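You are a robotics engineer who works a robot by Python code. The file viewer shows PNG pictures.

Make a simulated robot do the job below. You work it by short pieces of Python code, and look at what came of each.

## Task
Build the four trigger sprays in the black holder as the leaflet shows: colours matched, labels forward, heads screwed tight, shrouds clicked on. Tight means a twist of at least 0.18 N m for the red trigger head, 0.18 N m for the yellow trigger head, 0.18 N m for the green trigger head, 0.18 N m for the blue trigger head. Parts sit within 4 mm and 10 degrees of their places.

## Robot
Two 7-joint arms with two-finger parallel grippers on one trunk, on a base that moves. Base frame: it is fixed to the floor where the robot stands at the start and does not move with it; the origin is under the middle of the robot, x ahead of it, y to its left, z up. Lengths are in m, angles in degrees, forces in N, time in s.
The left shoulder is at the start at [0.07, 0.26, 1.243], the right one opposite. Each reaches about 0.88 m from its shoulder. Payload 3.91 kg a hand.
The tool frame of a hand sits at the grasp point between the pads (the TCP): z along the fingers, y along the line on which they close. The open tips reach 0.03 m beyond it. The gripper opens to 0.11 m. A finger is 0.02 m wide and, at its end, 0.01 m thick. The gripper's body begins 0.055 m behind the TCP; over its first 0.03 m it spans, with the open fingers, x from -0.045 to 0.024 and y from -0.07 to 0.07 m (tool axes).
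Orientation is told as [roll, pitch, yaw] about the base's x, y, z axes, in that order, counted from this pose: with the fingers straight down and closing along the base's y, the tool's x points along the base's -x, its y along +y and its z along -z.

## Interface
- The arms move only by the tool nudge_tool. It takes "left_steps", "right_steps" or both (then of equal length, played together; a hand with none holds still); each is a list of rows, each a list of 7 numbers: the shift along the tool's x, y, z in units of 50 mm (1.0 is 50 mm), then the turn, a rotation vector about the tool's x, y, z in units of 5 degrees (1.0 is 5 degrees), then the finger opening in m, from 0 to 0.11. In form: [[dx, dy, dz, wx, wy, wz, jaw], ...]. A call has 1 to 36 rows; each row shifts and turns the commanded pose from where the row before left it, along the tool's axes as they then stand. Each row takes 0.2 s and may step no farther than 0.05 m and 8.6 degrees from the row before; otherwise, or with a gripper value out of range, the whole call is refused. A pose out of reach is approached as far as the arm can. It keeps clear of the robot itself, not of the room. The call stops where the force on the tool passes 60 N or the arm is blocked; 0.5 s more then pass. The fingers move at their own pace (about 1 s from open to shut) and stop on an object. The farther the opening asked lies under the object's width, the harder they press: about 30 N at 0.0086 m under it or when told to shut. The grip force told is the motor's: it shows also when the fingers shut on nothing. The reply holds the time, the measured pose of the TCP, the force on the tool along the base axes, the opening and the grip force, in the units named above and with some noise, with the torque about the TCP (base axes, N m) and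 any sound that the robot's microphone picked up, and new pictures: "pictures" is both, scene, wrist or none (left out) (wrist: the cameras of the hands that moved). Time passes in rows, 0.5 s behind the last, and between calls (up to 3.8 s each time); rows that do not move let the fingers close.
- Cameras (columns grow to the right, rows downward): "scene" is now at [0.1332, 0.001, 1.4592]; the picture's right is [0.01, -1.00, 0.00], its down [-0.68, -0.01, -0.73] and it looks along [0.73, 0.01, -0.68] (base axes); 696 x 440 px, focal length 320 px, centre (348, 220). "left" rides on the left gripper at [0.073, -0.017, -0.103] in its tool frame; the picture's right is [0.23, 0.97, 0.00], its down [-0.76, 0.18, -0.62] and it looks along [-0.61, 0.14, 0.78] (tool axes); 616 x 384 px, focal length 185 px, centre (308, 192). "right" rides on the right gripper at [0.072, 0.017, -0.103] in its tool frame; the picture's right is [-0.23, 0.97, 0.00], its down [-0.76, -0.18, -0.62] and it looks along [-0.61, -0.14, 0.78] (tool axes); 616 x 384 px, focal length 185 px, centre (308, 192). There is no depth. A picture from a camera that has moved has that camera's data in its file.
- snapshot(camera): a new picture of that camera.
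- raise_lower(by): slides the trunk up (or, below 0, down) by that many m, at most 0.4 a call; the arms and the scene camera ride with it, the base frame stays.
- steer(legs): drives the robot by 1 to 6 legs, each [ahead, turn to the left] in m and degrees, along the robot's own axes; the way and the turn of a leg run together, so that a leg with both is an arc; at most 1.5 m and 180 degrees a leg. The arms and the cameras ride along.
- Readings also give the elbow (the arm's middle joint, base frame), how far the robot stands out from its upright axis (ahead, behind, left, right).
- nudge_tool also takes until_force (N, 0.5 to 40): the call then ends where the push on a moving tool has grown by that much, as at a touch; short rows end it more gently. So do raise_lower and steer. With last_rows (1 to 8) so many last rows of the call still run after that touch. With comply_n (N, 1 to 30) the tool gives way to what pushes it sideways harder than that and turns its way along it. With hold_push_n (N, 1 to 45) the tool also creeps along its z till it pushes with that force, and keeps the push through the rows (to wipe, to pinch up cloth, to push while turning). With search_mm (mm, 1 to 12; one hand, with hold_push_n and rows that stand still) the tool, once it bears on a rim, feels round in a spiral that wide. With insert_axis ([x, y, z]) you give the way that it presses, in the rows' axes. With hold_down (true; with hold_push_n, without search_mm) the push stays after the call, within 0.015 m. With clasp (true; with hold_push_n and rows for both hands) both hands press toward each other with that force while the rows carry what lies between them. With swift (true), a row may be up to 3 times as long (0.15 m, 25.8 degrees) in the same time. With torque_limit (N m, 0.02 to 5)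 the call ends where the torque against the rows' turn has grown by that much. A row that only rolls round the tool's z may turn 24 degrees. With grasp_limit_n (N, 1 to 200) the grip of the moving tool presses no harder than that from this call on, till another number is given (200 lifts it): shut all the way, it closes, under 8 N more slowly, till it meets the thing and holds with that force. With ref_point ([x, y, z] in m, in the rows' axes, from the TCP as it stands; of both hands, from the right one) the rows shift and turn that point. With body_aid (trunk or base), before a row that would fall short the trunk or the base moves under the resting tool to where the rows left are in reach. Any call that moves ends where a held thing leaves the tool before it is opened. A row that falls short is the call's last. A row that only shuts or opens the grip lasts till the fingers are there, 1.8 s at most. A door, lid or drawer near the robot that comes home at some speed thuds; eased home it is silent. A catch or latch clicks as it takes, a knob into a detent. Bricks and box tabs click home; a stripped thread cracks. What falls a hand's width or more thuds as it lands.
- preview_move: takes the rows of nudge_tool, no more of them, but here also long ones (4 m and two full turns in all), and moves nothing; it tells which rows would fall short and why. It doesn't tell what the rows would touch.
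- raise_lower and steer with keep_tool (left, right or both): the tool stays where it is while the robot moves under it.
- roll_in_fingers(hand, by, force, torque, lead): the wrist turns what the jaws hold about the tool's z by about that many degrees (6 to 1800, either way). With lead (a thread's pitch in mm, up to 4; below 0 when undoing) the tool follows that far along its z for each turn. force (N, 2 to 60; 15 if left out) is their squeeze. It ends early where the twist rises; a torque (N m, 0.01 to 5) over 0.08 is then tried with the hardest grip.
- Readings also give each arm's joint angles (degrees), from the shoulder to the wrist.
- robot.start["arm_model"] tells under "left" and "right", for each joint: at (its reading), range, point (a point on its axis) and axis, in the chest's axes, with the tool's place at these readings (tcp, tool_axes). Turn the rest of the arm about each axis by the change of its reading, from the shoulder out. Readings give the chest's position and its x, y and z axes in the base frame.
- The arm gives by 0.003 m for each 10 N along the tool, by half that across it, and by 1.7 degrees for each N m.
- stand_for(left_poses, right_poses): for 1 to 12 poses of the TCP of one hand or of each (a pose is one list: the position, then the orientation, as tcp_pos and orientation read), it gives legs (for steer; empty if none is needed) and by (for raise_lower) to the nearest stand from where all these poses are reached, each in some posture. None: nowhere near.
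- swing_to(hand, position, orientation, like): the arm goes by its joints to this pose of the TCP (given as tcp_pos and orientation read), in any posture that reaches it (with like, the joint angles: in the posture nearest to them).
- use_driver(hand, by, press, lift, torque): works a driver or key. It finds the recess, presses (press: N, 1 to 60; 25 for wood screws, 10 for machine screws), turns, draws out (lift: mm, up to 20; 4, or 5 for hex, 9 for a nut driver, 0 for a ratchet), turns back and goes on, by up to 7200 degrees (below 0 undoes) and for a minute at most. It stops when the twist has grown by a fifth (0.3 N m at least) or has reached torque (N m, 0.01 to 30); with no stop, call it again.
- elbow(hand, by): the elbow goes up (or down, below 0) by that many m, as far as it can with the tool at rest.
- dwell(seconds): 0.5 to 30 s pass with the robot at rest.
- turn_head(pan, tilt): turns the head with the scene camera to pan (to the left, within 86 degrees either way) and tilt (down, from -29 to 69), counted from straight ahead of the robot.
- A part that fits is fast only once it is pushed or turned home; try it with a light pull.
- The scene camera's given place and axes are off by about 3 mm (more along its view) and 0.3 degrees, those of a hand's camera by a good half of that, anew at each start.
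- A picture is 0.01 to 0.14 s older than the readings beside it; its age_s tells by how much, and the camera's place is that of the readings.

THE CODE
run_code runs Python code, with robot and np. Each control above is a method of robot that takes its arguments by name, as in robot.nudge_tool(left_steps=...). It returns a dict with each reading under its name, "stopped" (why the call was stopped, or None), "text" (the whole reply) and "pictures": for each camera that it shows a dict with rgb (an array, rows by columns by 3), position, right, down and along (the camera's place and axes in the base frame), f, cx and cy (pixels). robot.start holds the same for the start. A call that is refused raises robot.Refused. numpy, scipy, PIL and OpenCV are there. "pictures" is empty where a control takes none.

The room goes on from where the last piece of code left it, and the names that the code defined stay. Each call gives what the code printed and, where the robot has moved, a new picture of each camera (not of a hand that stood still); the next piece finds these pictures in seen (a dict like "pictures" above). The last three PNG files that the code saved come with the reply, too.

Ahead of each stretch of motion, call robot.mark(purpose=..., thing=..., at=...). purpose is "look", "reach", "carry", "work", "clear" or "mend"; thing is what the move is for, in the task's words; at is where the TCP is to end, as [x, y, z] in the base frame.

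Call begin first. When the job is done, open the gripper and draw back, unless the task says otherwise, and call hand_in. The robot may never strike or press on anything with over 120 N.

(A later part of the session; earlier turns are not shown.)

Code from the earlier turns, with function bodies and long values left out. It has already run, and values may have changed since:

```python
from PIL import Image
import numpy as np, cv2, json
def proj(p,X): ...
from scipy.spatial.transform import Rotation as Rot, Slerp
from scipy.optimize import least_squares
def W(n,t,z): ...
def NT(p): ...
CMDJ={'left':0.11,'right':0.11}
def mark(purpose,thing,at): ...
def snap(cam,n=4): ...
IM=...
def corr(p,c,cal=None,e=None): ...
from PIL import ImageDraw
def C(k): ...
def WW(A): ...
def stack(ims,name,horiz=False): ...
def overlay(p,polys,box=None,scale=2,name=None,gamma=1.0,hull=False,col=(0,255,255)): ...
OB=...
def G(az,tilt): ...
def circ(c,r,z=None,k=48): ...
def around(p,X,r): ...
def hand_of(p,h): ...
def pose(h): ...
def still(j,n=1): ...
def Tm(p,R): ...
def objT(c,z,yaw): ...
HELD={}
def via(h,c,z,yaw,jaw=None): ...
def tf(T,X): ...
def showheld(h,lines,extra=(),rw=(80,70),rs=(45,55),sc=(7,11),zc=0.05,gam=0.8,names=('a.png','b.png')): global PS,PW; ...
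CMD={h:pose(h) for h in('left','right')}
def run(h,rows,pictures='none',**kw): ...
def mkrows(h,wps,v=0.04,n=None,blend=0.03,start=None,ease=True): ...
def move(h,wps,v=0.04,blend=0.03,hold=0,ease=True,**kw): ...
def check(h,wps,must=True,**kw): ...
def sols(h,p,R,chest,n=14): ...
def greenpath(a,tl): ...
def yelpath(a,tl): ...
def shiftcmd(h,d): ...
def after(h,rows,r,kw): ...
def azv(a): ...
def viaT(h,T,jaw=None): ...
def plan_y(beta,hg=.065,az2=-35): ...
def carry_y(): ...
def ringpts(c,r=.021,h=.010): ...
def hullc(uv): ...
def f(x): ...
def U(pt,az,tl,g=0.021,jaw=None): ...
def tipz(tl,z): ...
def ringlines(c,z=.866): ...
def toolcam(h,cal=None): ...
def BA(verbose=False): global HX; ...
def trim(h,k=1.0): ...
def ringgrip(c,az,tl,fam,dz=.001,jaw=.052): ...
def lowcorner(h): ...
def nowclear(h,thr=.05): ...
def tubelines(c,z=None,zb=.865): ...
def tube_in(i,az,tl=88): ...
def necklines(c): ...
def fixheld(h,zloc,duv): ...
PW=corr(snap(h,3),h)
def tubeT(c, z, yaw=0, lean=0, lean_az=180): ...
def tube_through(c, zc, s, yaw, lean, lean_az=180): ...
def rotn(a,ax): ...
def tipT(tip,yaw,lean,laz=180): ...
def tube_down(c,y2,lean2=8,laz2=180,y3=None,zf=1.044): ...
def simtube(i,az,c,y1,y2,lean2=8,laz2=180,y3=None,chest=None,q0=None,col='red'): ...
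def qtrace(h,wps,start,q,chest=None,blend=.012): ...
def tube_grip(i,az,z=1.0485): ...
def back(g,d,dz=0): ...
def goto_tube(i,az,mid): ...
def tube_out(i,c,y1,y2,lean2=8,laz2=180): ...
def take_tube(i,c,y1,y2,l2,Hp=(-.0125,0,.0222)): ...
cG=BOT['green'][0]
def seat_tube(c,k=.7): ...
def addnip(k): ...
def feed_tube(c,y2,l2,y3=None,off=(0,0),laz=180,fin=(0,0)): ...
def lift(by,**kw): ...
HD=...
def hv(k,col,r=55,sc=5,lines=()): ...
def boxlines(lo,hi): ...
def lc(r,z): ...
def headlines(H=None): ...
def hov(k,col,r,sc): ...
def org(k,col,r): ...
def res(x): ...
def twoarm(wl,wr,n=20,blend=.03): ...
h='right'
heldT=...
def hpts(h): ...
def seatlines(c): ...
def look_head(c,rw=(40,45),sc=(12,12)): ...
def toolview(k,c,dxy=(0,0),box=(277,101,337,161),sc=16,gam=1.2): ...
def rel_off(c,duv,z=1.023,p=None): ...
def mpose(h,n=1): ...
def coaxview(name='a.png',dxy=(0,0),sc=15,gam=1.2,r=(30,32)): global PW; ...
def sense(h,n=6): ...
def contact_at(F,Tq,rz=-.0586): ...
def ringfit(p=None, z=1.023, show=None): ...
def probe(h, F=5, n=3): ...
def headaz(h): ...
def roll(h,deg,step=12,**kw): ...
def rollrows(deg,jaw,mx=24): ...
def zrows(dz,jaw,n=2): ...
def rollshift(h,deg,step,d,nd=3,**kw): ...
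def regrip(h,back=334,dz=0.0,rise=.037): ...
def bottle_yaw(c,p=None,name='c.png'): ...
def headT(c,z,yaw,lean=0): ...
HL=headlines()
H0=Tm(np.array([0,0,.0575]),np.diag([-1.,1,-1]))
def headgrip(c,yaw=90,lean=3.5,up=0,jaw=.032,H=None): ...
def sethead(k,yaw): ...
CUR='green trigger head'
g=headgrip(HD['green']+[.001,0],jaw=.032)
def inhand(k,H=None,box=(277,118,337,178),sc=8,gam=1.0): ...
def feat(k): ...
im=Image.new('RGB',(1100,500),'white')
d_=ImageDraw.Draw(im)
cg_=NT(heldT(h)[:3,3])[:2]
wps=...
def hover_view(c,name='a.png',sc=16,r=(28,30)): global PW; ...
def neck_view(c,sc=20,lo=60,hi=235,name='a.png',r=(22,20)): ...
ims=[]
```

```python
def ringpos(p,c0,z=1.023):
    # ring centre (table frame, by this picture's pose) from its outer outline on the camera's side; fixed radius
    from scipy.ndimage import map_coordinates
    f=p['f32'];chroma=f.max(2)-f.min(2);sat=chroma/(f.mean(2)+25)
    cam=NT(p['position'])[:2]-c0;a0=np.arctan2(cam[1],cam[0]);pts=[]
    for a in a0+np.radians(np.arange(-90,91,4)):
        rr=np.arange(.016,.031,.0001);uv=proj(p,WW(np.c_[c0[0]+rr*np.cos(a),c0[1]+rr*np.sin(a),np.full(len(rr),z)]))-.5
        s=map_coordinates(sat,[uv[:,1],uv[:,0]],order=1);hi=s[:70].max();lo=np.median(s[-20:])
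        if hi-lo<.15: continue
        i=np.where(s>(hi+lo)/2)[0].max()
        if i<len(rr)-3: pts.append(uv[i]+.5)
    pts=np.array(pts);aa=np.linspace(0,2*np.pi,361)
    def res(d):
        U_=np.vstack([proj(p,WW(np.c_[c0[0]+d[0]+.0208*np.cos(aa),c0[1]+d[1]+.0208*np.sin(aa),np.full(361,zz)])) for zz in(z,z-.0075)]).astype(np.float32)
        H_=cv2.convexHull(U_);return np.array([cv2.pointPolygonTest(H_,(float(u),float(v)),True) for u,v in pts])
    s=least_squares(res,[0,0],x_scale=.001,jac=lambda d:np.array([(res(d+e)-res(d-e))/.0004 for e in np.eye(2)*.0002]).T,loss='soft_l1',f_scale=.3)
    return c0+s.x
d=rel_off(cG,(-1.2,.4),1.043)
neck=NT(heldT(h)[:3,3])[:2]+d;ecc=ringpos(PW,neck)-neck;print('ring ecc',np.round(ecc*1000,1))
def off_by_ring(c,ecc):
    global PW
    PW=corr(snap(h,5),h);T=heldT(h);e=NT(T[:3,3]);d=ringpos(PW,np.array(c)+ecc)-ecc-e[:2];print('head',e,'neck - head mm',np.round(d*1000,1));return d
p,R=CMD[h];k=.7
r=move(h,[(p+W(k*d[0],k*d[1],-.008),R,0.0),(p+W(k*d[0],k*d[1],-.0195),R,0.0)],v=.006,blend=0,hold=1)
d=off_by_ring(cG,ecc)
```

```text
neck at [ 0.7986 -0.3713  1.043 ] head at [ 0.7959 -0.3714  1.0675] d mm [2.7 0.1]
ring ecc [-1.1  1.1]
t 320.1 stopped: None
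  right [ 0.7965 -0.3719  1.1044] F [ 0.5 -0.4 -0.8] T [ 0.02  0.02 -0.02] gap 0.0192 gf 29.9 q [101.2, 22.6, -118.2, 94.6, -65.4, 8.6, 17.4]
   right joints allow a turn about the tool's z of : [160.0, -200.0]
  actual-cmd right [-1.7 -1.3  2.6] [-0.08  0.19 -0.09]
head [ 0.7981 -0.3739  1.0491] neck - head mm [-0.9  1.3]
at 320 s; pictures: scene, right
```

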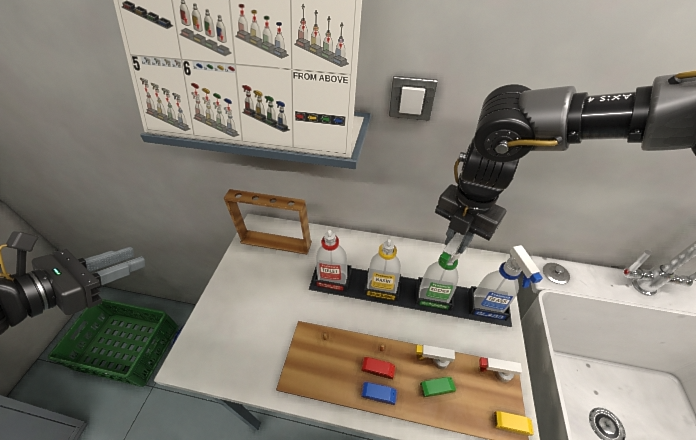

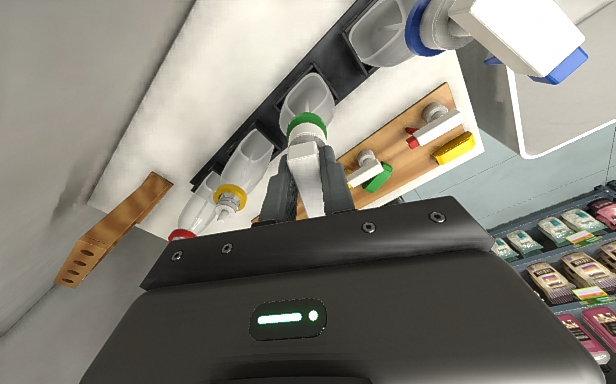

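```python
def centre_and_sink(c,ecc,d,tries=2,tol=.0007):
    for i in range(tries):
        if np.linalg.norm(d)<tol: break
        p,R=CMD[h];r=move(h,[(p+W(.7*d[0],.7*d[1],-.001),R,0.0)],hold=1);d=off_by_ring(c,ecc)
    if np.linalg.norm(d)>tol+.0003: print('not centred');return d
    p,R=CMD[h];z=NT(heldT(h)[:3,3])[2]
    r=move(h,[(p+W(.5*d[0],.5*d[1],-.002),R,0.0),(p+W(.5*d[0],.5*d[1],1.027-z),R,0.0)],v=.002,blend=0,ease=False,until_force=3)
    return off_by_ring(c,ecc)
d=centre_and_sink(cG,ecc,d)
coaxview('a.png',sc=10)
```

```text
t 320.6 stopped: None
  right [ 0.7977 -0.3708  1.104 ] F [-0.3 -0.7  3.1] T [-0.01  0.    0.  ] gap 0.0192 gf 30.7 q [101.1, 22.5, -118.2, 94.8, -65.5, 8.5, 17.6]
   right joints allow a turn about the tool's z of : [160.0, -200.0]
  actual-cmd right [-2.6 -0.8  1.3] [-0.11  0.05  0.03]
head [ 0.7967 -0.3724  1.0468] neck - head mm [0.4 0.7]
t 321.2 stopped: None
  right [ 0.7977 -0.3706  1.104 ] F [ 0.  -0.6  3.9] T [-0.03  0.04  0.01] gap 0.0192 gf 29.9 q [101.1, 22.5, -118.2, 94.7, -65.5, 8.6, 17.5]
   right joints allow a turn about the tool's z of : [160.0, -200.0]
  actual-cmd right [-2.9 -1.2  2.3] [-0.1   0.06  0.02]
head [ 0.7967 -0.3723  1.0468] neck - head mm [0.4 0.7]
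t 322.1 stopped: stopped in row 2 (right hand): the force on the tool changed by as much as was asked; the commanded pose now lies on the row's line, as far along as the tool got
  right [ 0.7981 -0.3711  1.1044] F [-0.3 -0.  -0.4] T [-0.    0.03 -0.02] gap 0.0192 gf 29.9 q [101.4, 22.2, -119.1, 94.5, -64.5, 8.8, 17.7]
   right joints allow a turn about the tool's z of : [160.0, -200.0]
   stopped in row 2 (right hand) : the force on the tool changed by as much as was asked; the commanded pose now lies on the row's line, as far along as the tool got
  (on the line) actual-cmd right [-3.3 -0.2  3.1] [-0.16  0.06 -0.07]
head [ 0.7962 -0.3713  1.0476] neck - head mm [ 0.3 -0.6]
head [ 0.7962 -0.3713  1.0476]
at 322 s; pictures: scene, a.png
```

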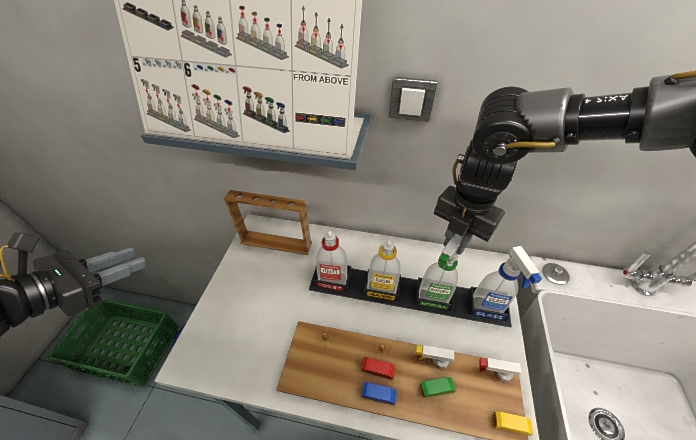

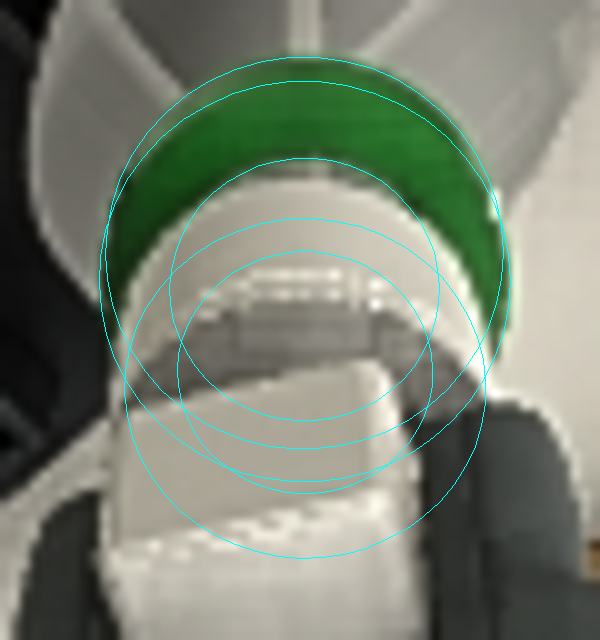

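```python
IM['R47']=(snap('right',8),'right');IM['S47']=(snap('scene',8),'scene');IM['L47']=(snap('left',8),'left')
bx=(270,115,345,220)
stack([inhand('R45',box=bx,sc=6),inhand('R46',box=bx,sc=6),inhand('R47',box=bx,sc=6)],'a.png',True)
T=heldT(h);L=[tf(T,x) for x in HL]+[circ(cG,.021,1.023)]
p=C('S47');b1=overlay(p,L,around(p,W(*cG,1.07),32),11,None,1.0);b2=overlay(p,[],around(p,W(*cG,1.07),32),11,None,1.0);stack([b1,b2],'b.png',True)
p=C('L47');b1=overlay(p,L,around(p,W(*cG,1.07),32),11,None,1.0);b2=overlay(p,[],around(p,W(*cG,1.07),32),11,None,1.0);stack([b1,b2],'c.png',True)
```

```text
at 322 s; pictures: a.png, b.png, c.png
```

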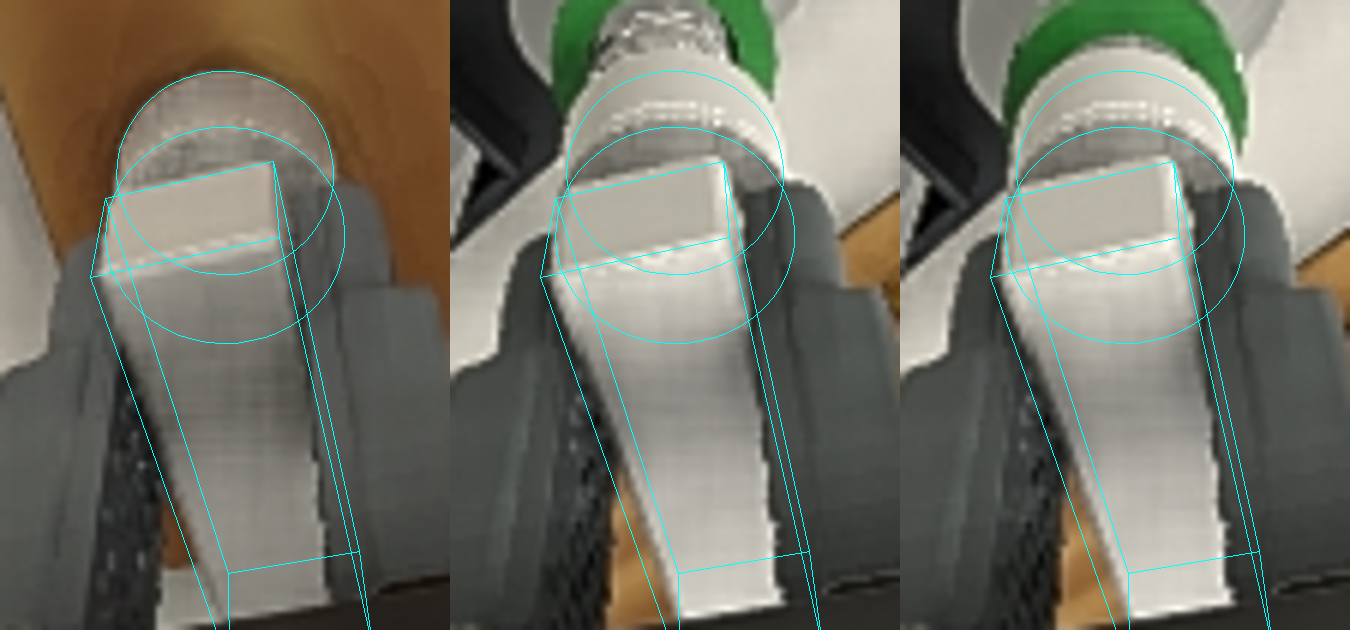

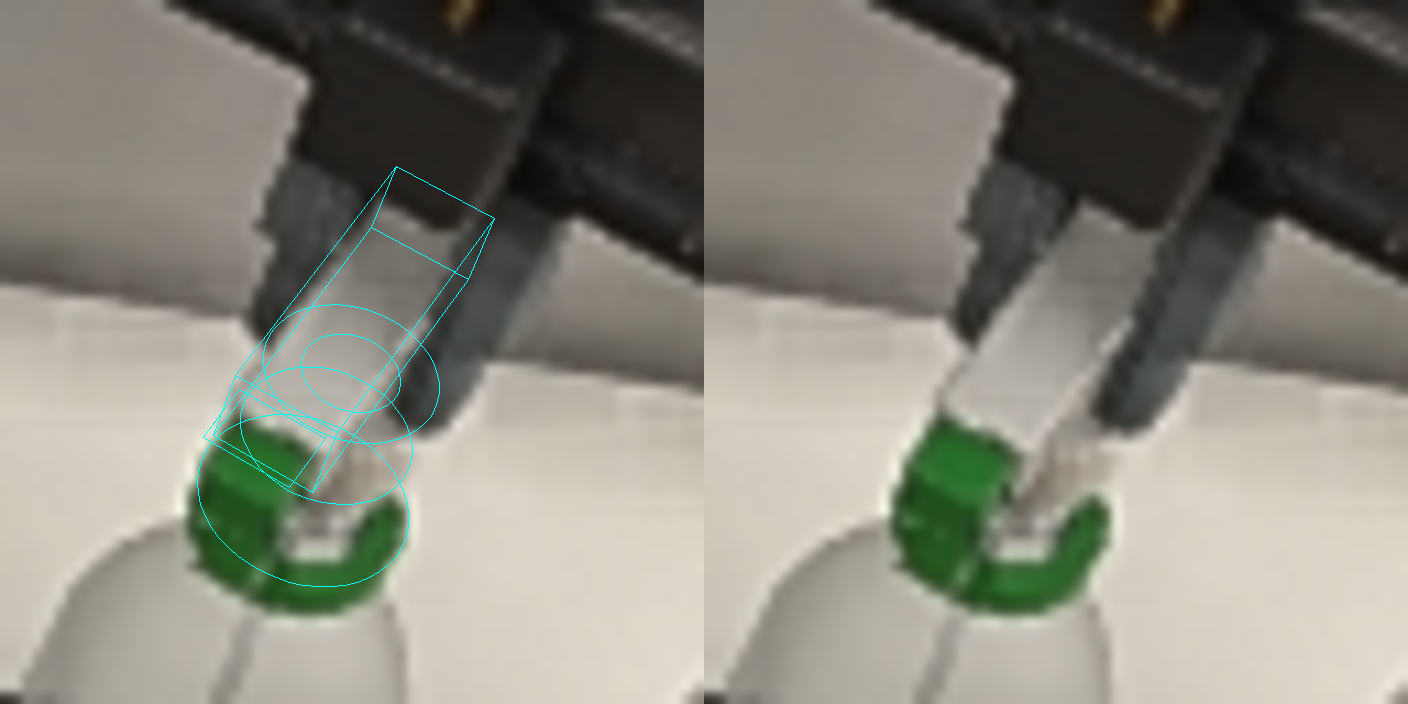

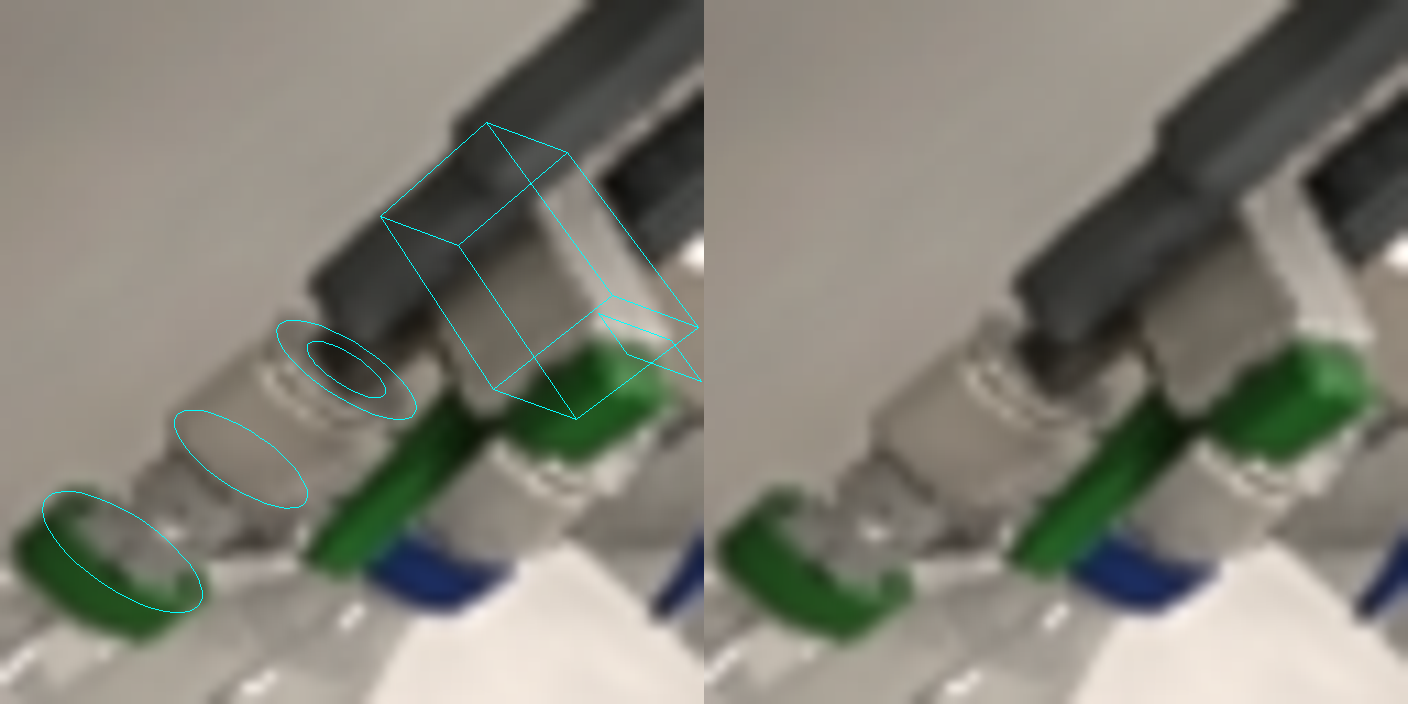

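```python
def plotfeat(keys,name='b.png'):
    im=Image.new('RGB',(1200,500),'white');d_=ImageDraw.Draw(im)
    for k,cl in zip(keys,('green','blue','red','black')):
        v,y=feat(k);d_.line([((a-116)*20+20,490-b*1.9) for a,b in zip(v,y)],fill=cl,width=2)
    for a in range(116,172,2): d_.line([((a-116)*20+20,490),((a-116)*20+20,480)],fill='gray');d_.text(((a-116)*20+12,468),str(a),fill='gray')
    im.save(name)
def feat(k):
    p=C(k);f=p['f32'].mean(2);from scipy.ndimage import map_coordinates
    u0=304.5;v=np.arange(116,172,.5)
    return v,np.mean([map_coordinates(f,[v-.5+(-.2*du)*(v>141),np.full(len(v),u0+du-.5)],order=1) for du in(-3,-1.5,0,1.5,3)],0)
plotfeat(['R45','R47','R46'],'a.png')
def Hof(x,z,pitch,y=-.0002): return Tm(np.array([x,y,z]),np.diag([-1.,1,-1])@Rot.from_euler('y',pitch,degrees=True).as_matrix())
Th=Tm(*pose(h));pR=C('R47');pS=C('S47');pL=C('L47')
FP={'A':[-.0166,0,0],'B':[-.0150,0,.0205],'C':[-.0185,0,.0395],'D':[-.018,0,.0575]}
oL=np.array(around(pL,W(*cG,1.07),32)[:2]);oS=np.array(around(pS,W(*cG,1.07),32)[:2])
dv={'A':-4.0,'B':-3.1,'C':-1.0,'D':.3}
def res(x):
    T=Th@Hof(x[0],x[1],x[2]*1000);T0=Th@Hof(.0008,.0572,0);out=[]
    for k,X in FP.items(): out.append((proj(pR,tf(T,X))-proj(pR,tf(T0,X)))[1]-dv[k])
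    out=[2*o for o in out]
    out+=list(proj(pL,tf(T,[.0445,0,.058]))-(oL+np.array([632,335])/11))+list(proj(pL,tf(T,[0,0,0]))-(oL+np.array([226,476])/11))
    out+=list(proj(pS,tf(T,[.0445,0,.058]))-(oS+np.array([278,432])/11))
    return np.array(out)
s=least_squares(res,[.002,.06,.003],x_scale=.001);print(s.x*1000,np.round(s.fun,1))
```

```text
[ 3.9619 59.4413  3.9246] [ 0.   0.8 -0.4 -0.1 -1.   0.6 -0.1 -1.5 -0.1 -0.7]
at 322 s; pictures: a.png
```

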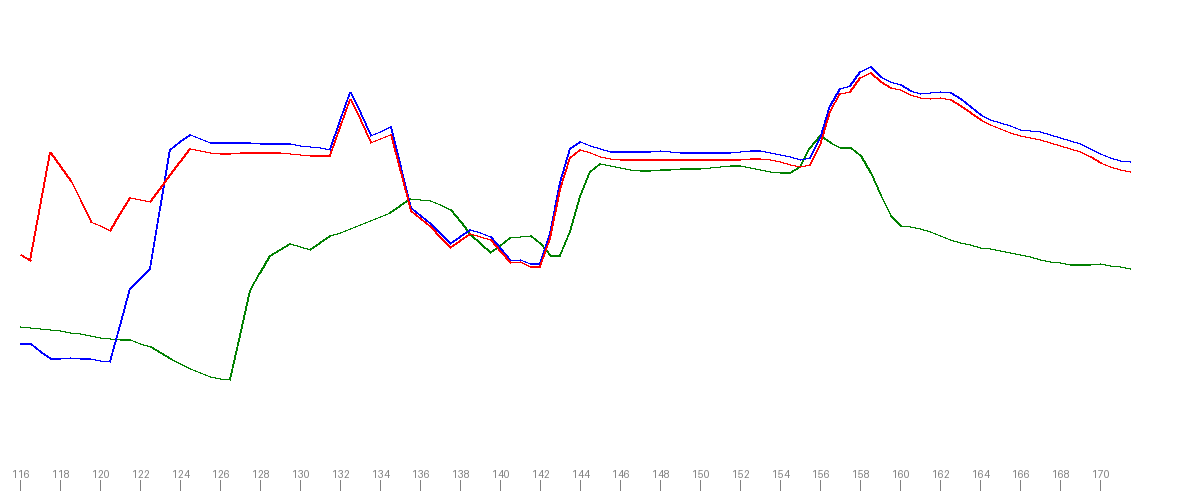

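```python
e0=NT(heldT(h)[:3,3]);d0=np.array([.0003,-.0006])
Hold=HELD[h].copy();HELD[h]=Hof(.0040,.0594,4.2)
Tc=Tm(*CMD[h])@Hold   # commanded pose of the old model
cc=NT(Tc[:3,3]);zc=cc[2]+(1.0475-cc[2])*0
tgt=cc[:2]+d0+[0,.0005]
print(cc,NT(heldT(h)[:3,3]))
mark('mend',CUR,via(h,cG,1.031,152)[0])
p,R=CMD[h]
r=move(h,[(p+[0,0,.004],R,0.0),via(h,tgt,cc[2]+.002,152)],v=.008,blend=0,hold=1)
d=off_by_ring(cG,ecc)
coaxview('a.png',sc=12)
pL=corr(snap('left',6),'left');T=heldT(h);L=[tf(T,x) for x in HL]+[circ(cG,.021,1.023),circ(cG,.012,1.043)]
stack([overlay(pL,L,around(pL,W(*cG,1.07),32),11,None,1.0),overlay(pL,[],around(pL,W(*cG,1.07),32),11,None,1.0)],'b.png',True);print(NT(T[:3,2]))
```

```text
[ 0.7996 -0.371   1.0445] [ 0.7991 -0.3729  1.0454]
t 323.9 stopped: None
  right [ 0.7988 -0.3701  1.1077] F [-0.1  0.2  0.1] T [0.02 0.02 0.03] gap 0.0192 gf 30.1 q [101.1, 22.7, -118.5, 91.9, -64.5, 13.6, 15.0]
   right joints allow a turn about the tool's z of : [160.0, -190.0]
  actual-cmd right [-2.5  0.1  3. ] [-0.12  0.02  0.  ]
head [ 0.7974 -0.3711  1.0495] neck - head mm [-0.1 -1.1]
head [ 0.7974 -0.3711  1.0495]
[0.0004 0.0022 1.    ]
at 324 s; pictures: scene, right, a.png, b.png
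```

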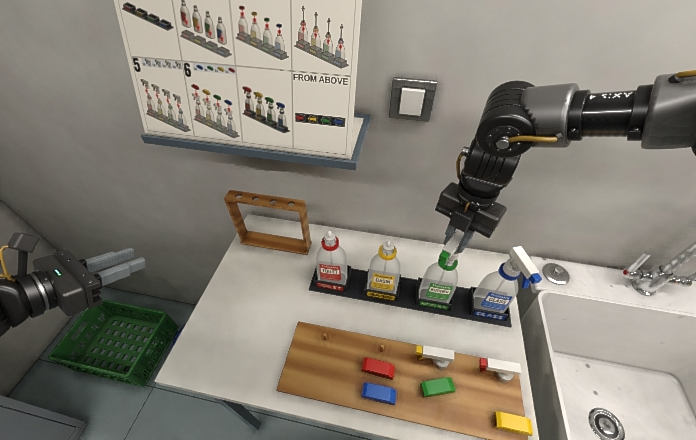

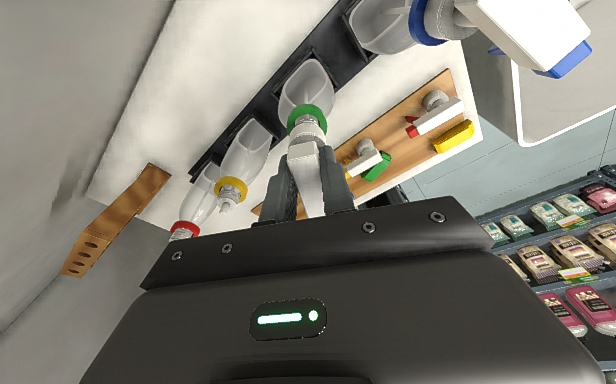

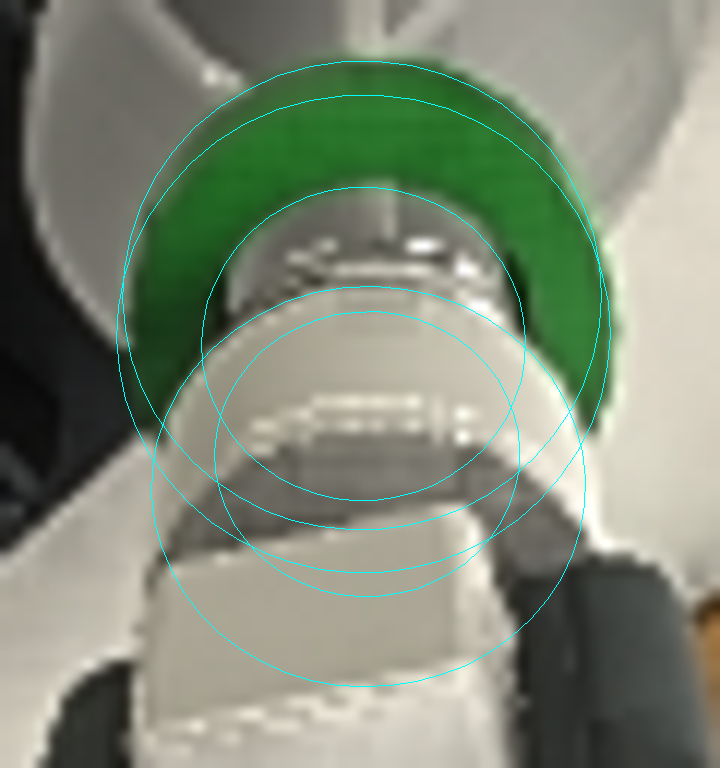

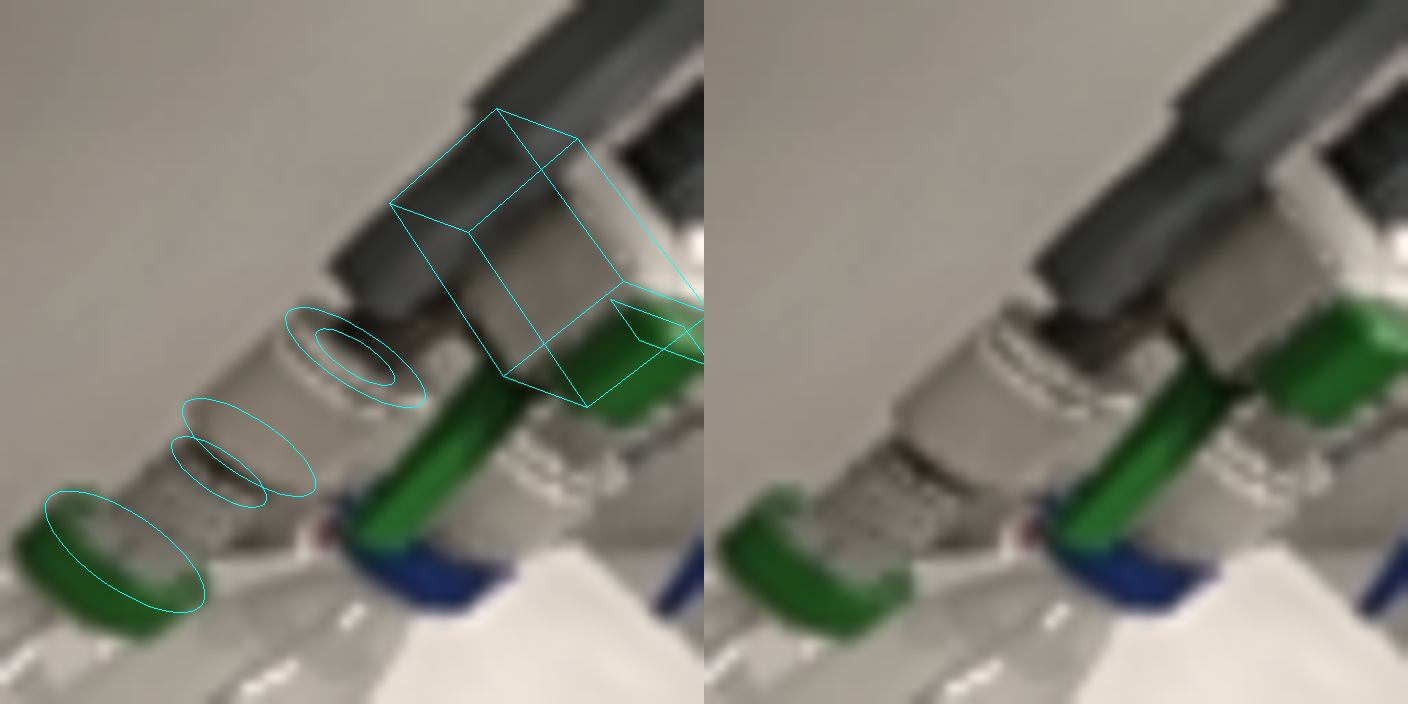

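```python
mark('carry',CUR,via(h,cG,1.031,152)[0])
p,R=CMD[h]
r=move(h,[(p+W(0,-.0003,-.002),R,0.0),(p+W(0,-.0003,-.023),R,0.0)],v=.002,blend=0,ease=False,until_force=3)
d=off_by_ring(cG,ecc)
coaxview('a.png',sc=10)
```

```text
t 326.6 stopped: stopped in row 11 (right hand): the force on the tool changed by as much as was asked; the commanded pose now lies on the row's line, as far along as the tool got
  right [ 0.7991 -0.3712  1.0903] F [-0.1  0.2  0.2] T [ 0.02 -0.02  0.  ] gap 0.0192 gf 30.1 q [99.2, 22.5, -118.9, 90.9, -63.5, 12.2, 14.3]
   right joints allow a turn about the tool's z of : [160.0, -190.0]
   stopped in row 11 (right hand) : the force on the tool changed by as much as was asked; the commanded pose now lies on the row's line, as far along as the tool got
  (on the line) actual-cmd right [-2.4 -1.6 -0. ] [-0.14 -0.1  -0.1 ]
head [ 0.7976 -0.3732  1.0322] neck - head mm [-0.5 -1.3]
head [ 0.7976 -0.3732  1.0322]
at 327 s; pictures: scene, right, a.png
```

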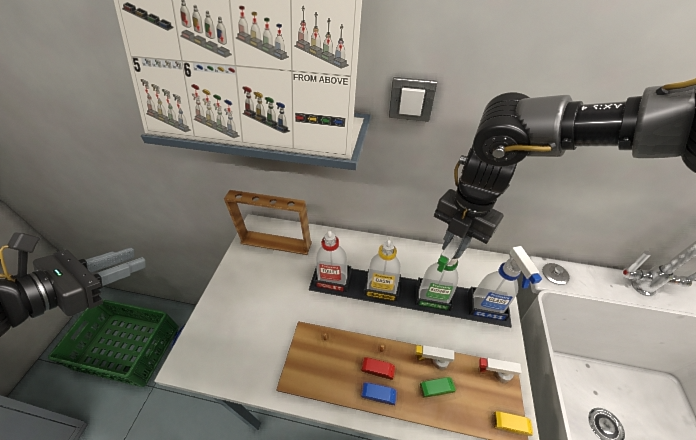

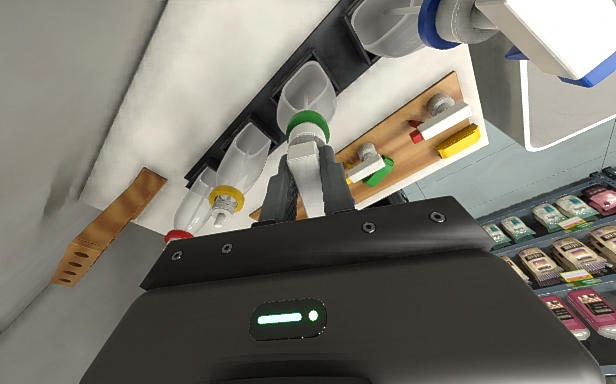

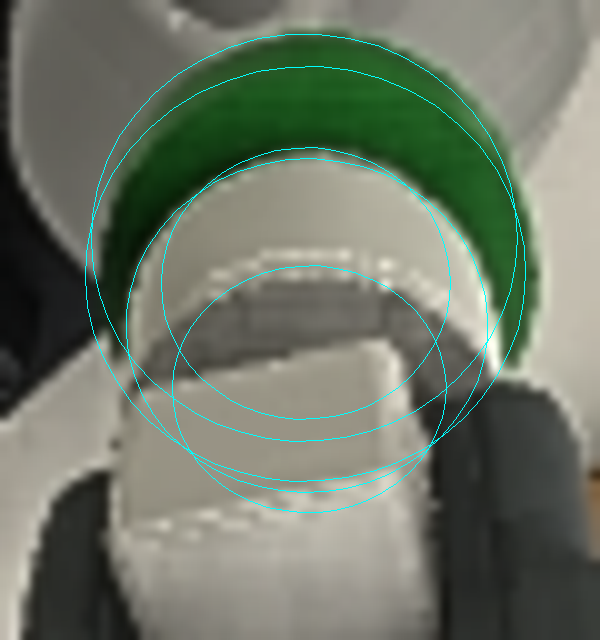

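```python
def spinrows(h,deg,step,lead=0.0,start=None,shift=(0,0,0)):
    p,R=start or CMD[h];o=(Tm(p,R)@HELD[h])[:3,3];n=int(np.ceil(abs(deg)/step));rows=[];pc,Rc=p,R
    for i in range(1,n+1):
        Q=Rot.from_euler('z',-deg*i/n,degrees=True).as_matrix();pn=o+Q@(p-o)-[0,0,lead*deg*i/n/360]+W(*shift)*min(1,i/3);Rn=Q@R
        rows.append([*map(float,Rc.T@(pn-pc)/.05),*map(float,np.degrees(Rot.from_matrix(Rc.T@Rn).as_rotvec())/5),CMDJ[h]]);pc,Rc=pn,Rn
    return rows
def report(h,r):
    T=heldT(h);print('nozzle az',round(headaz(h),1),'head',NT(T[:3,3]),'tcp z',r[h+'_tcp_pos'][2],'Tz',r[h+'_torque'][2])
print('start',headaz(h));AZ0={'green':headaz(h)}
rows=still(0.0,2)+spinrows(h,152,8.4)
print(robot.preview_move(right_steps=rows)['text'][:200])
mark('work',CUR,CMD[h][0])
r=run(h,rows,hold_push_n=4,torque_limit=.12);report(h,r)
IM['R48']=(snap('right',6),'right');stack([inhand('R47',box=bx,sc=6),inhand('R48',box=bx,sc=6)],'a.png',True)
```

```text
start 151.89895106334689
every row is in reach
t 331.3 stopped: None
  right [ 0.7984 -0.3707  1.0897] F [1.4 0.6 2.8] T [-0.02 -0.15  0.01] gap 0.0192 gf 30.3 q [87.0, 26.5, -96.1, 94.4, -81.6, -7.5, 166.2]
   right joints allow a turn about the tool's z of : [0.0, -350.0]
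  (re-based) right (array([-2. , -0.3, -1.5]), array([ 0.14, -0.03, -0.41]))
nozzle az -0.4 head [ 0.798  -0.3715  1.0308] tcp z 1.0897 Tz 0.01
at 331 s; pictures: scene, right, a.png
```

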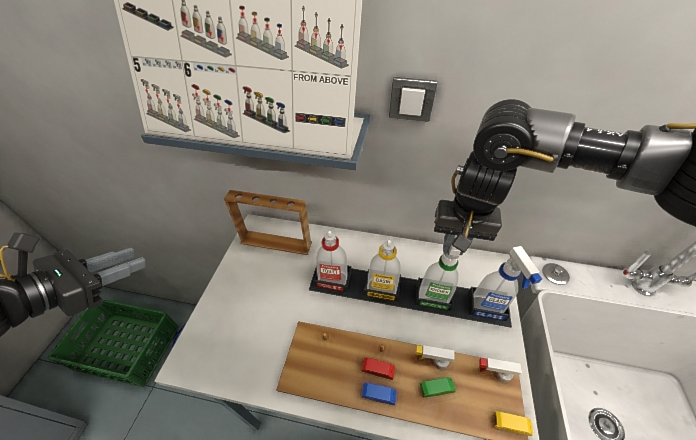

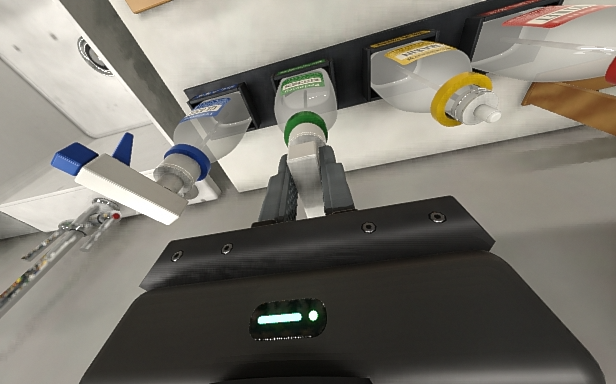

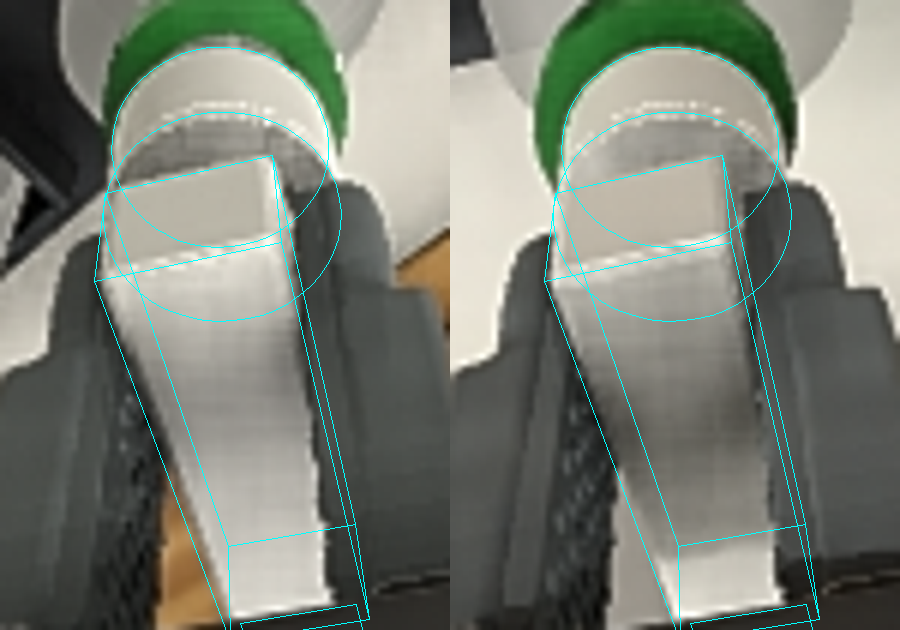

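```python
def camaz(h):
    x=NT(CMD[h][1][:,0]);return np.degrees(np.arctan2(x[1],x[0]))
cGc=np.array([.7982,-.3718]);az=camaz(h);print(az)
mark('reach',CUR,W(*cGc,1.0875))
CMDJ[h]=.04
rows=still(.04,1)+mkrows(h,[(W(*cGc,1.126),G(az,0),.04)],n=2,ease=False)+rollrows(-338,.04)
t=robot.preview_move(right_steps=rows+zrows(.038,.04))['text'];print(t[:200]);assert t.startswith('every')
r=run(h,rows)
IM['R49']=(snap('right',5),'right');p=C('R49')
T=objT(cGc,1.0305,-.4);overlay(p,[tf(T,x) for x in HL],(258,95,358,215),8,'a.png',1.0);print(NT(pose(h)[0]))
```

```text
179.58147571707963
every row is in reach
t 336.0 stopped: None
  right [ 0.7998 -0.3718  1.1247] F [ 0.4  0.8 -0.1] T [-0.02  0.04  0.01] gap 0.0405 gf 0.0 q [109.3, 19.0, -130.2, 97.0, -54.7, 14.0, -164.0]
   right joints allow a turn about the tool's z of : [340.0, -10.0]
  actual-cmd right [ 0.2 -0.9 -1.6] [-0.13 -0.02  0.44]
[ 0.7984 -0.3727  1.1244]
at 336 s; pictures: scene, right, a.png
```

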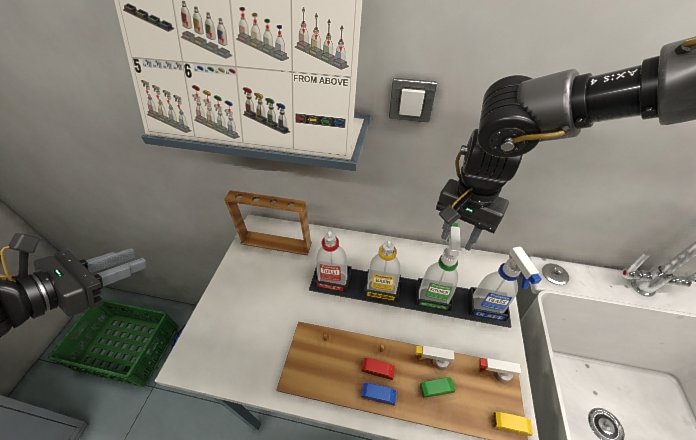

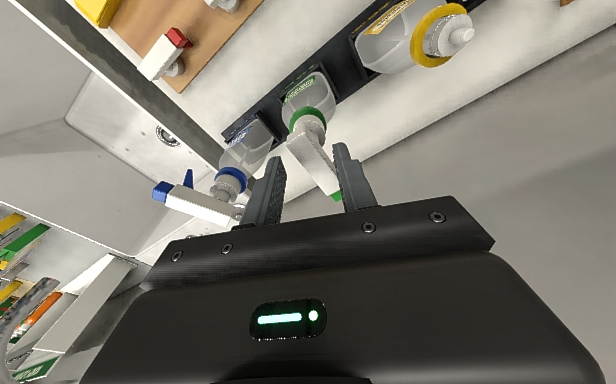

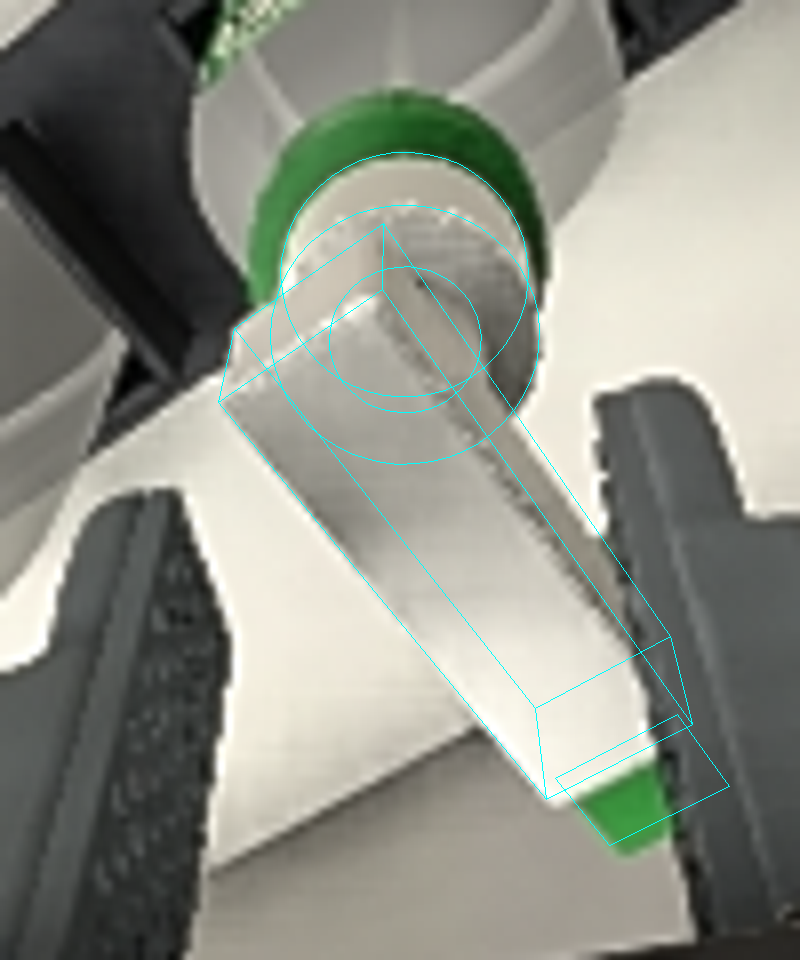

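```python
def leadrows(deg,step,jaw=0.0,lead=.0033,ease=True):
    if step>8.6:
        rows=rollrows(deg,jaw,step)   # pure rolls may be long; the lead is fed by the push
        return rows
    n=int(np.ceil(abs(deg)/step));return [[0,0,lead*deg/n/360/.05,0,0,deg/n/5,jaw]]*n
r=run(h,zrows(.038,.04))
mark('work',CUR,CMD[h][0])
r=run(h,still(0.0,1),grasp_limit_n=14)
HELD[h]=Hof(0,.0565,0)
r=run(h,rollrows(334,0.0,16),hold_push_n=3,torque_limit=.13,grasp_limit_n=200);report(h,r)
if not r['stopped']:
    CMD[h]=pose(h)
    r=regrip(h,334,dz=-.002)
    report(h,r)
showheld(h,HL,rw=(40,55),rs=(45,55),sc=(6,7),zc=0.02,gam=1.0)
```

```text
t 336.9 stopped: None
  right [ 0.7972 -0.3719  1.0855] F [ 0.5 -0.5  0. ] T [-0.04  0.01  0.02] gap 0.0405 gf 0.0 q [104.8, 18.4, -131.2, 95.3, -52.8, 10.8, -164.5]
   right joints allow a turn about the tool's z of : [340.0, -10.0]
  actual-cmd right [-1.1 -1.  -1.9] [-0.15  0.02  0.18]
t 338.7 stopped: None
  right [ 0.7977 -0.3721  1.0856] F [-0.4  1.   1.1] T [0.05 0.02 0.  ] gap 0.0195 gf 11.4 q [104.8, 18.6, -131.2, 95.3, -52.7, 10.7, -164.7]
   right_mean force : [0.05, 0.33, 0.14]
   right joints allow a turn about the tool's z of : [340.0, -10.0]
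  actual-cmd right [ 0.1 -1.7 -0.5] [ 0.01 -0.09  0.32]
t 343.6 stopped: None
  right [ 0.7977 -0.3709  1.0833] F [0.9 1.1 2.6] T [ 0.28 -0.16  0.02] gap 0.0192 gf 29.9 q [84.3, 25.7, -92.7, 89.4, -84.5, -5.3, 157.7]
   right joints allow a turn about the tool's z of : [10.0, -340.0]
  (re-based) right (array([-0.1, -0.2, -3.7]), array([ 0.1 , -0.3 ,  0.38]))
nozzle az 4.0 head [ 0.7985 -0.3721  1.0278] tcp z 1.0833 Tz 0.02
t 348.8 stopped: None
  right [ 0.7974 -0.3705  1.0841] F [ 0.4  0.4 -0.1] T [0.01 0.02 0.  ] gap 0.0405 gf 0.0 q [105.5, 17.6, -132.9, 95.2, -51.2, 11.5, -164.2]
   right joints allow a turn about the tool's z of : [340.0, -10.0]
  actual-cmd right [-1.1  1.8 -2.2] [-0.25  0.3   0.17]
t 350.7 stopped: None
  right [ 0.7978 -0.3718  1.085 ] F [0.1 0.3 0.3] T [-0.01  0.09 -0.03] gap 0.0197 gf 11.7 q [105.6, 17.6, -132.9, 95.2, -51.2, 11.5, -164.3]
   right_mean force : [-0.07, 0.05, 0.49]
   right joints allow a turn about the tool's z of : [340.0, -10.0]
  actual-cmd right [-0.   1.2 -0.1] [-0.3   0.41  0.29]
nozzle az -21.8 head [ 0.7979 -0.3712  1.0296] tcp z 1.085 Tz -0.03
boxes (267, 101, 347, 211) (405, 198, 495, 308)
at 351 s; pictures: scene, right, a.png, b.png
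```

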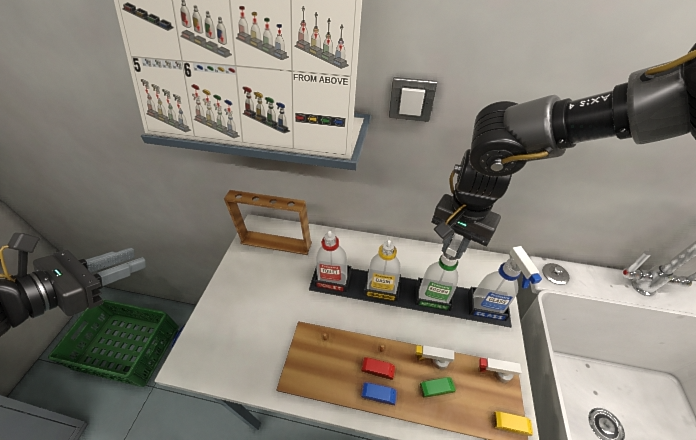

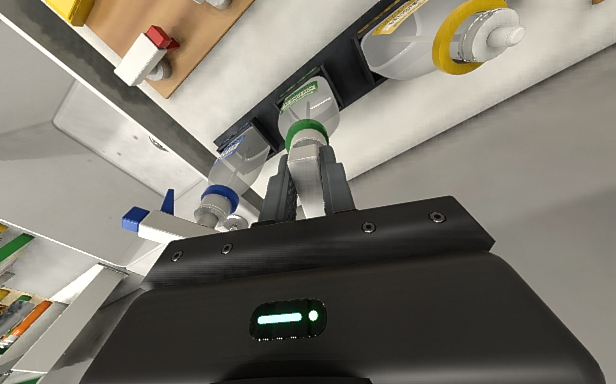

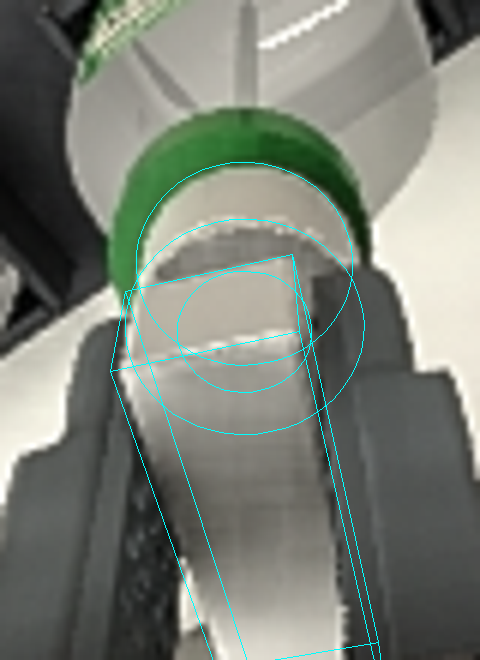

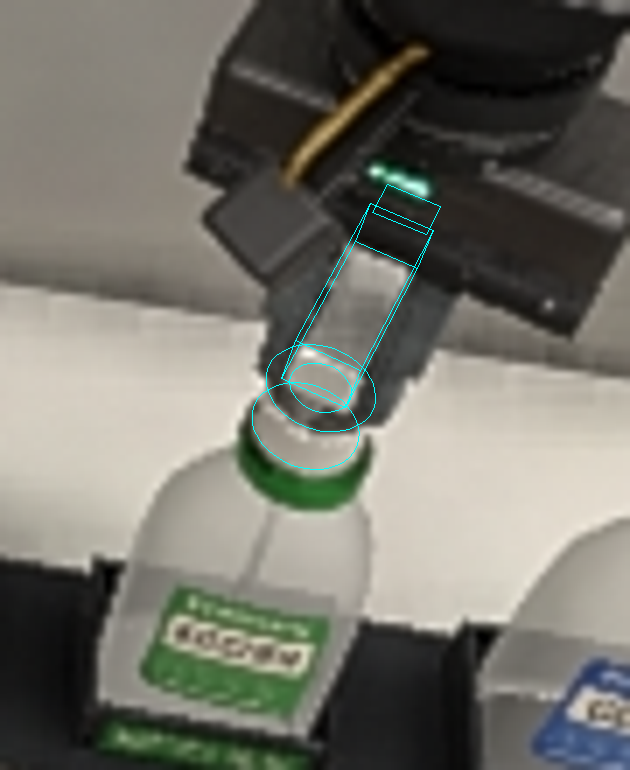

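```python
rows=leadrows(270,7.5)
r=run(h,rows,torque_limit=.09,grasp_limit_n=200);report(h,r)
if r['stopped']: CMD[h]=pose(h)
```

```text
t 356.5 stopped: stopped in row 25 (right hand): the torque grew by the amount asked; the commanded pose is now the measured one
  right [ 0.7974 -0.3725  1.0846] F [-0.1  0.2  1.1] T [ 0.04  0.03 -0.06] gap 0.0193 gf 30.5 q [93.9, 24.3, -109.8, 92.3, -71.3, 2.8, 10.0]
   right joints allow a turn about the tool's z of : [160.0, -190.0]
   stopped in row 25 (right hand) : the torque grew by the amount asked; the commanded pose is now the measured one
  (on the line) actual-cmd right [-0.6 -1.4 -0.7] [ 0.09  0.04 -0.07]
nozzle az 156.0 head [ 0.7978 -0.3731  1.0274] tcp z 1.0846 Tz -0.06
at 356 s; pictures: scene, right
```

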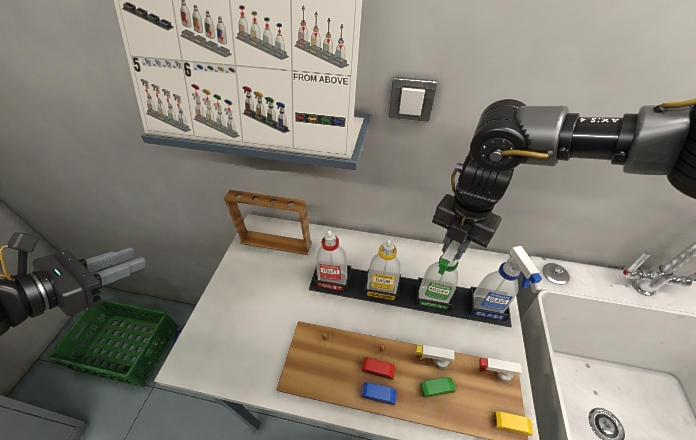

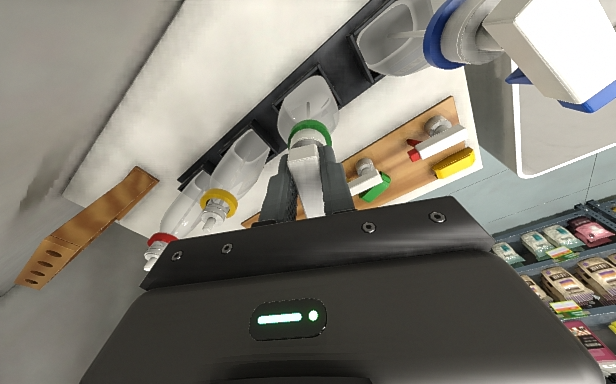

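```python
r=run(h,leadrows(72,2.0),torque_limit=.2);report(h,r)
if r['stopped']: CMD[h]=pose(h)
```

```text
t 359.2 stopped: stopped in row 6 (right hand): the torque grew by the amount asked; the commanded pose is now the measured one
  right [ 0.7981 -0.3723  1.0829] F [0.4 0.1 0.5] T [ 0.01  0.04 -0.01] gap 0.0193 gf 30.0 q [95.3, 23.6, -112.4, 92.3, -69.4, 4.1, 20.9]
   right joints allow a turn about the tool's z of : [150.0, -200.0]
   stopped in row 6 (right hand) : the torque grew by the amount asked; the commanded pose is now the measured one
  (on the line) actual-cmd right [2.4 1.6 1.3] [-0.08  0.12  0.02]
nozzle az 145.6 head [ 0.8001 -0.3716  1.0286] tcp z 1.0829 Tz -0.01
at 359 s; pictures: scene, right
```

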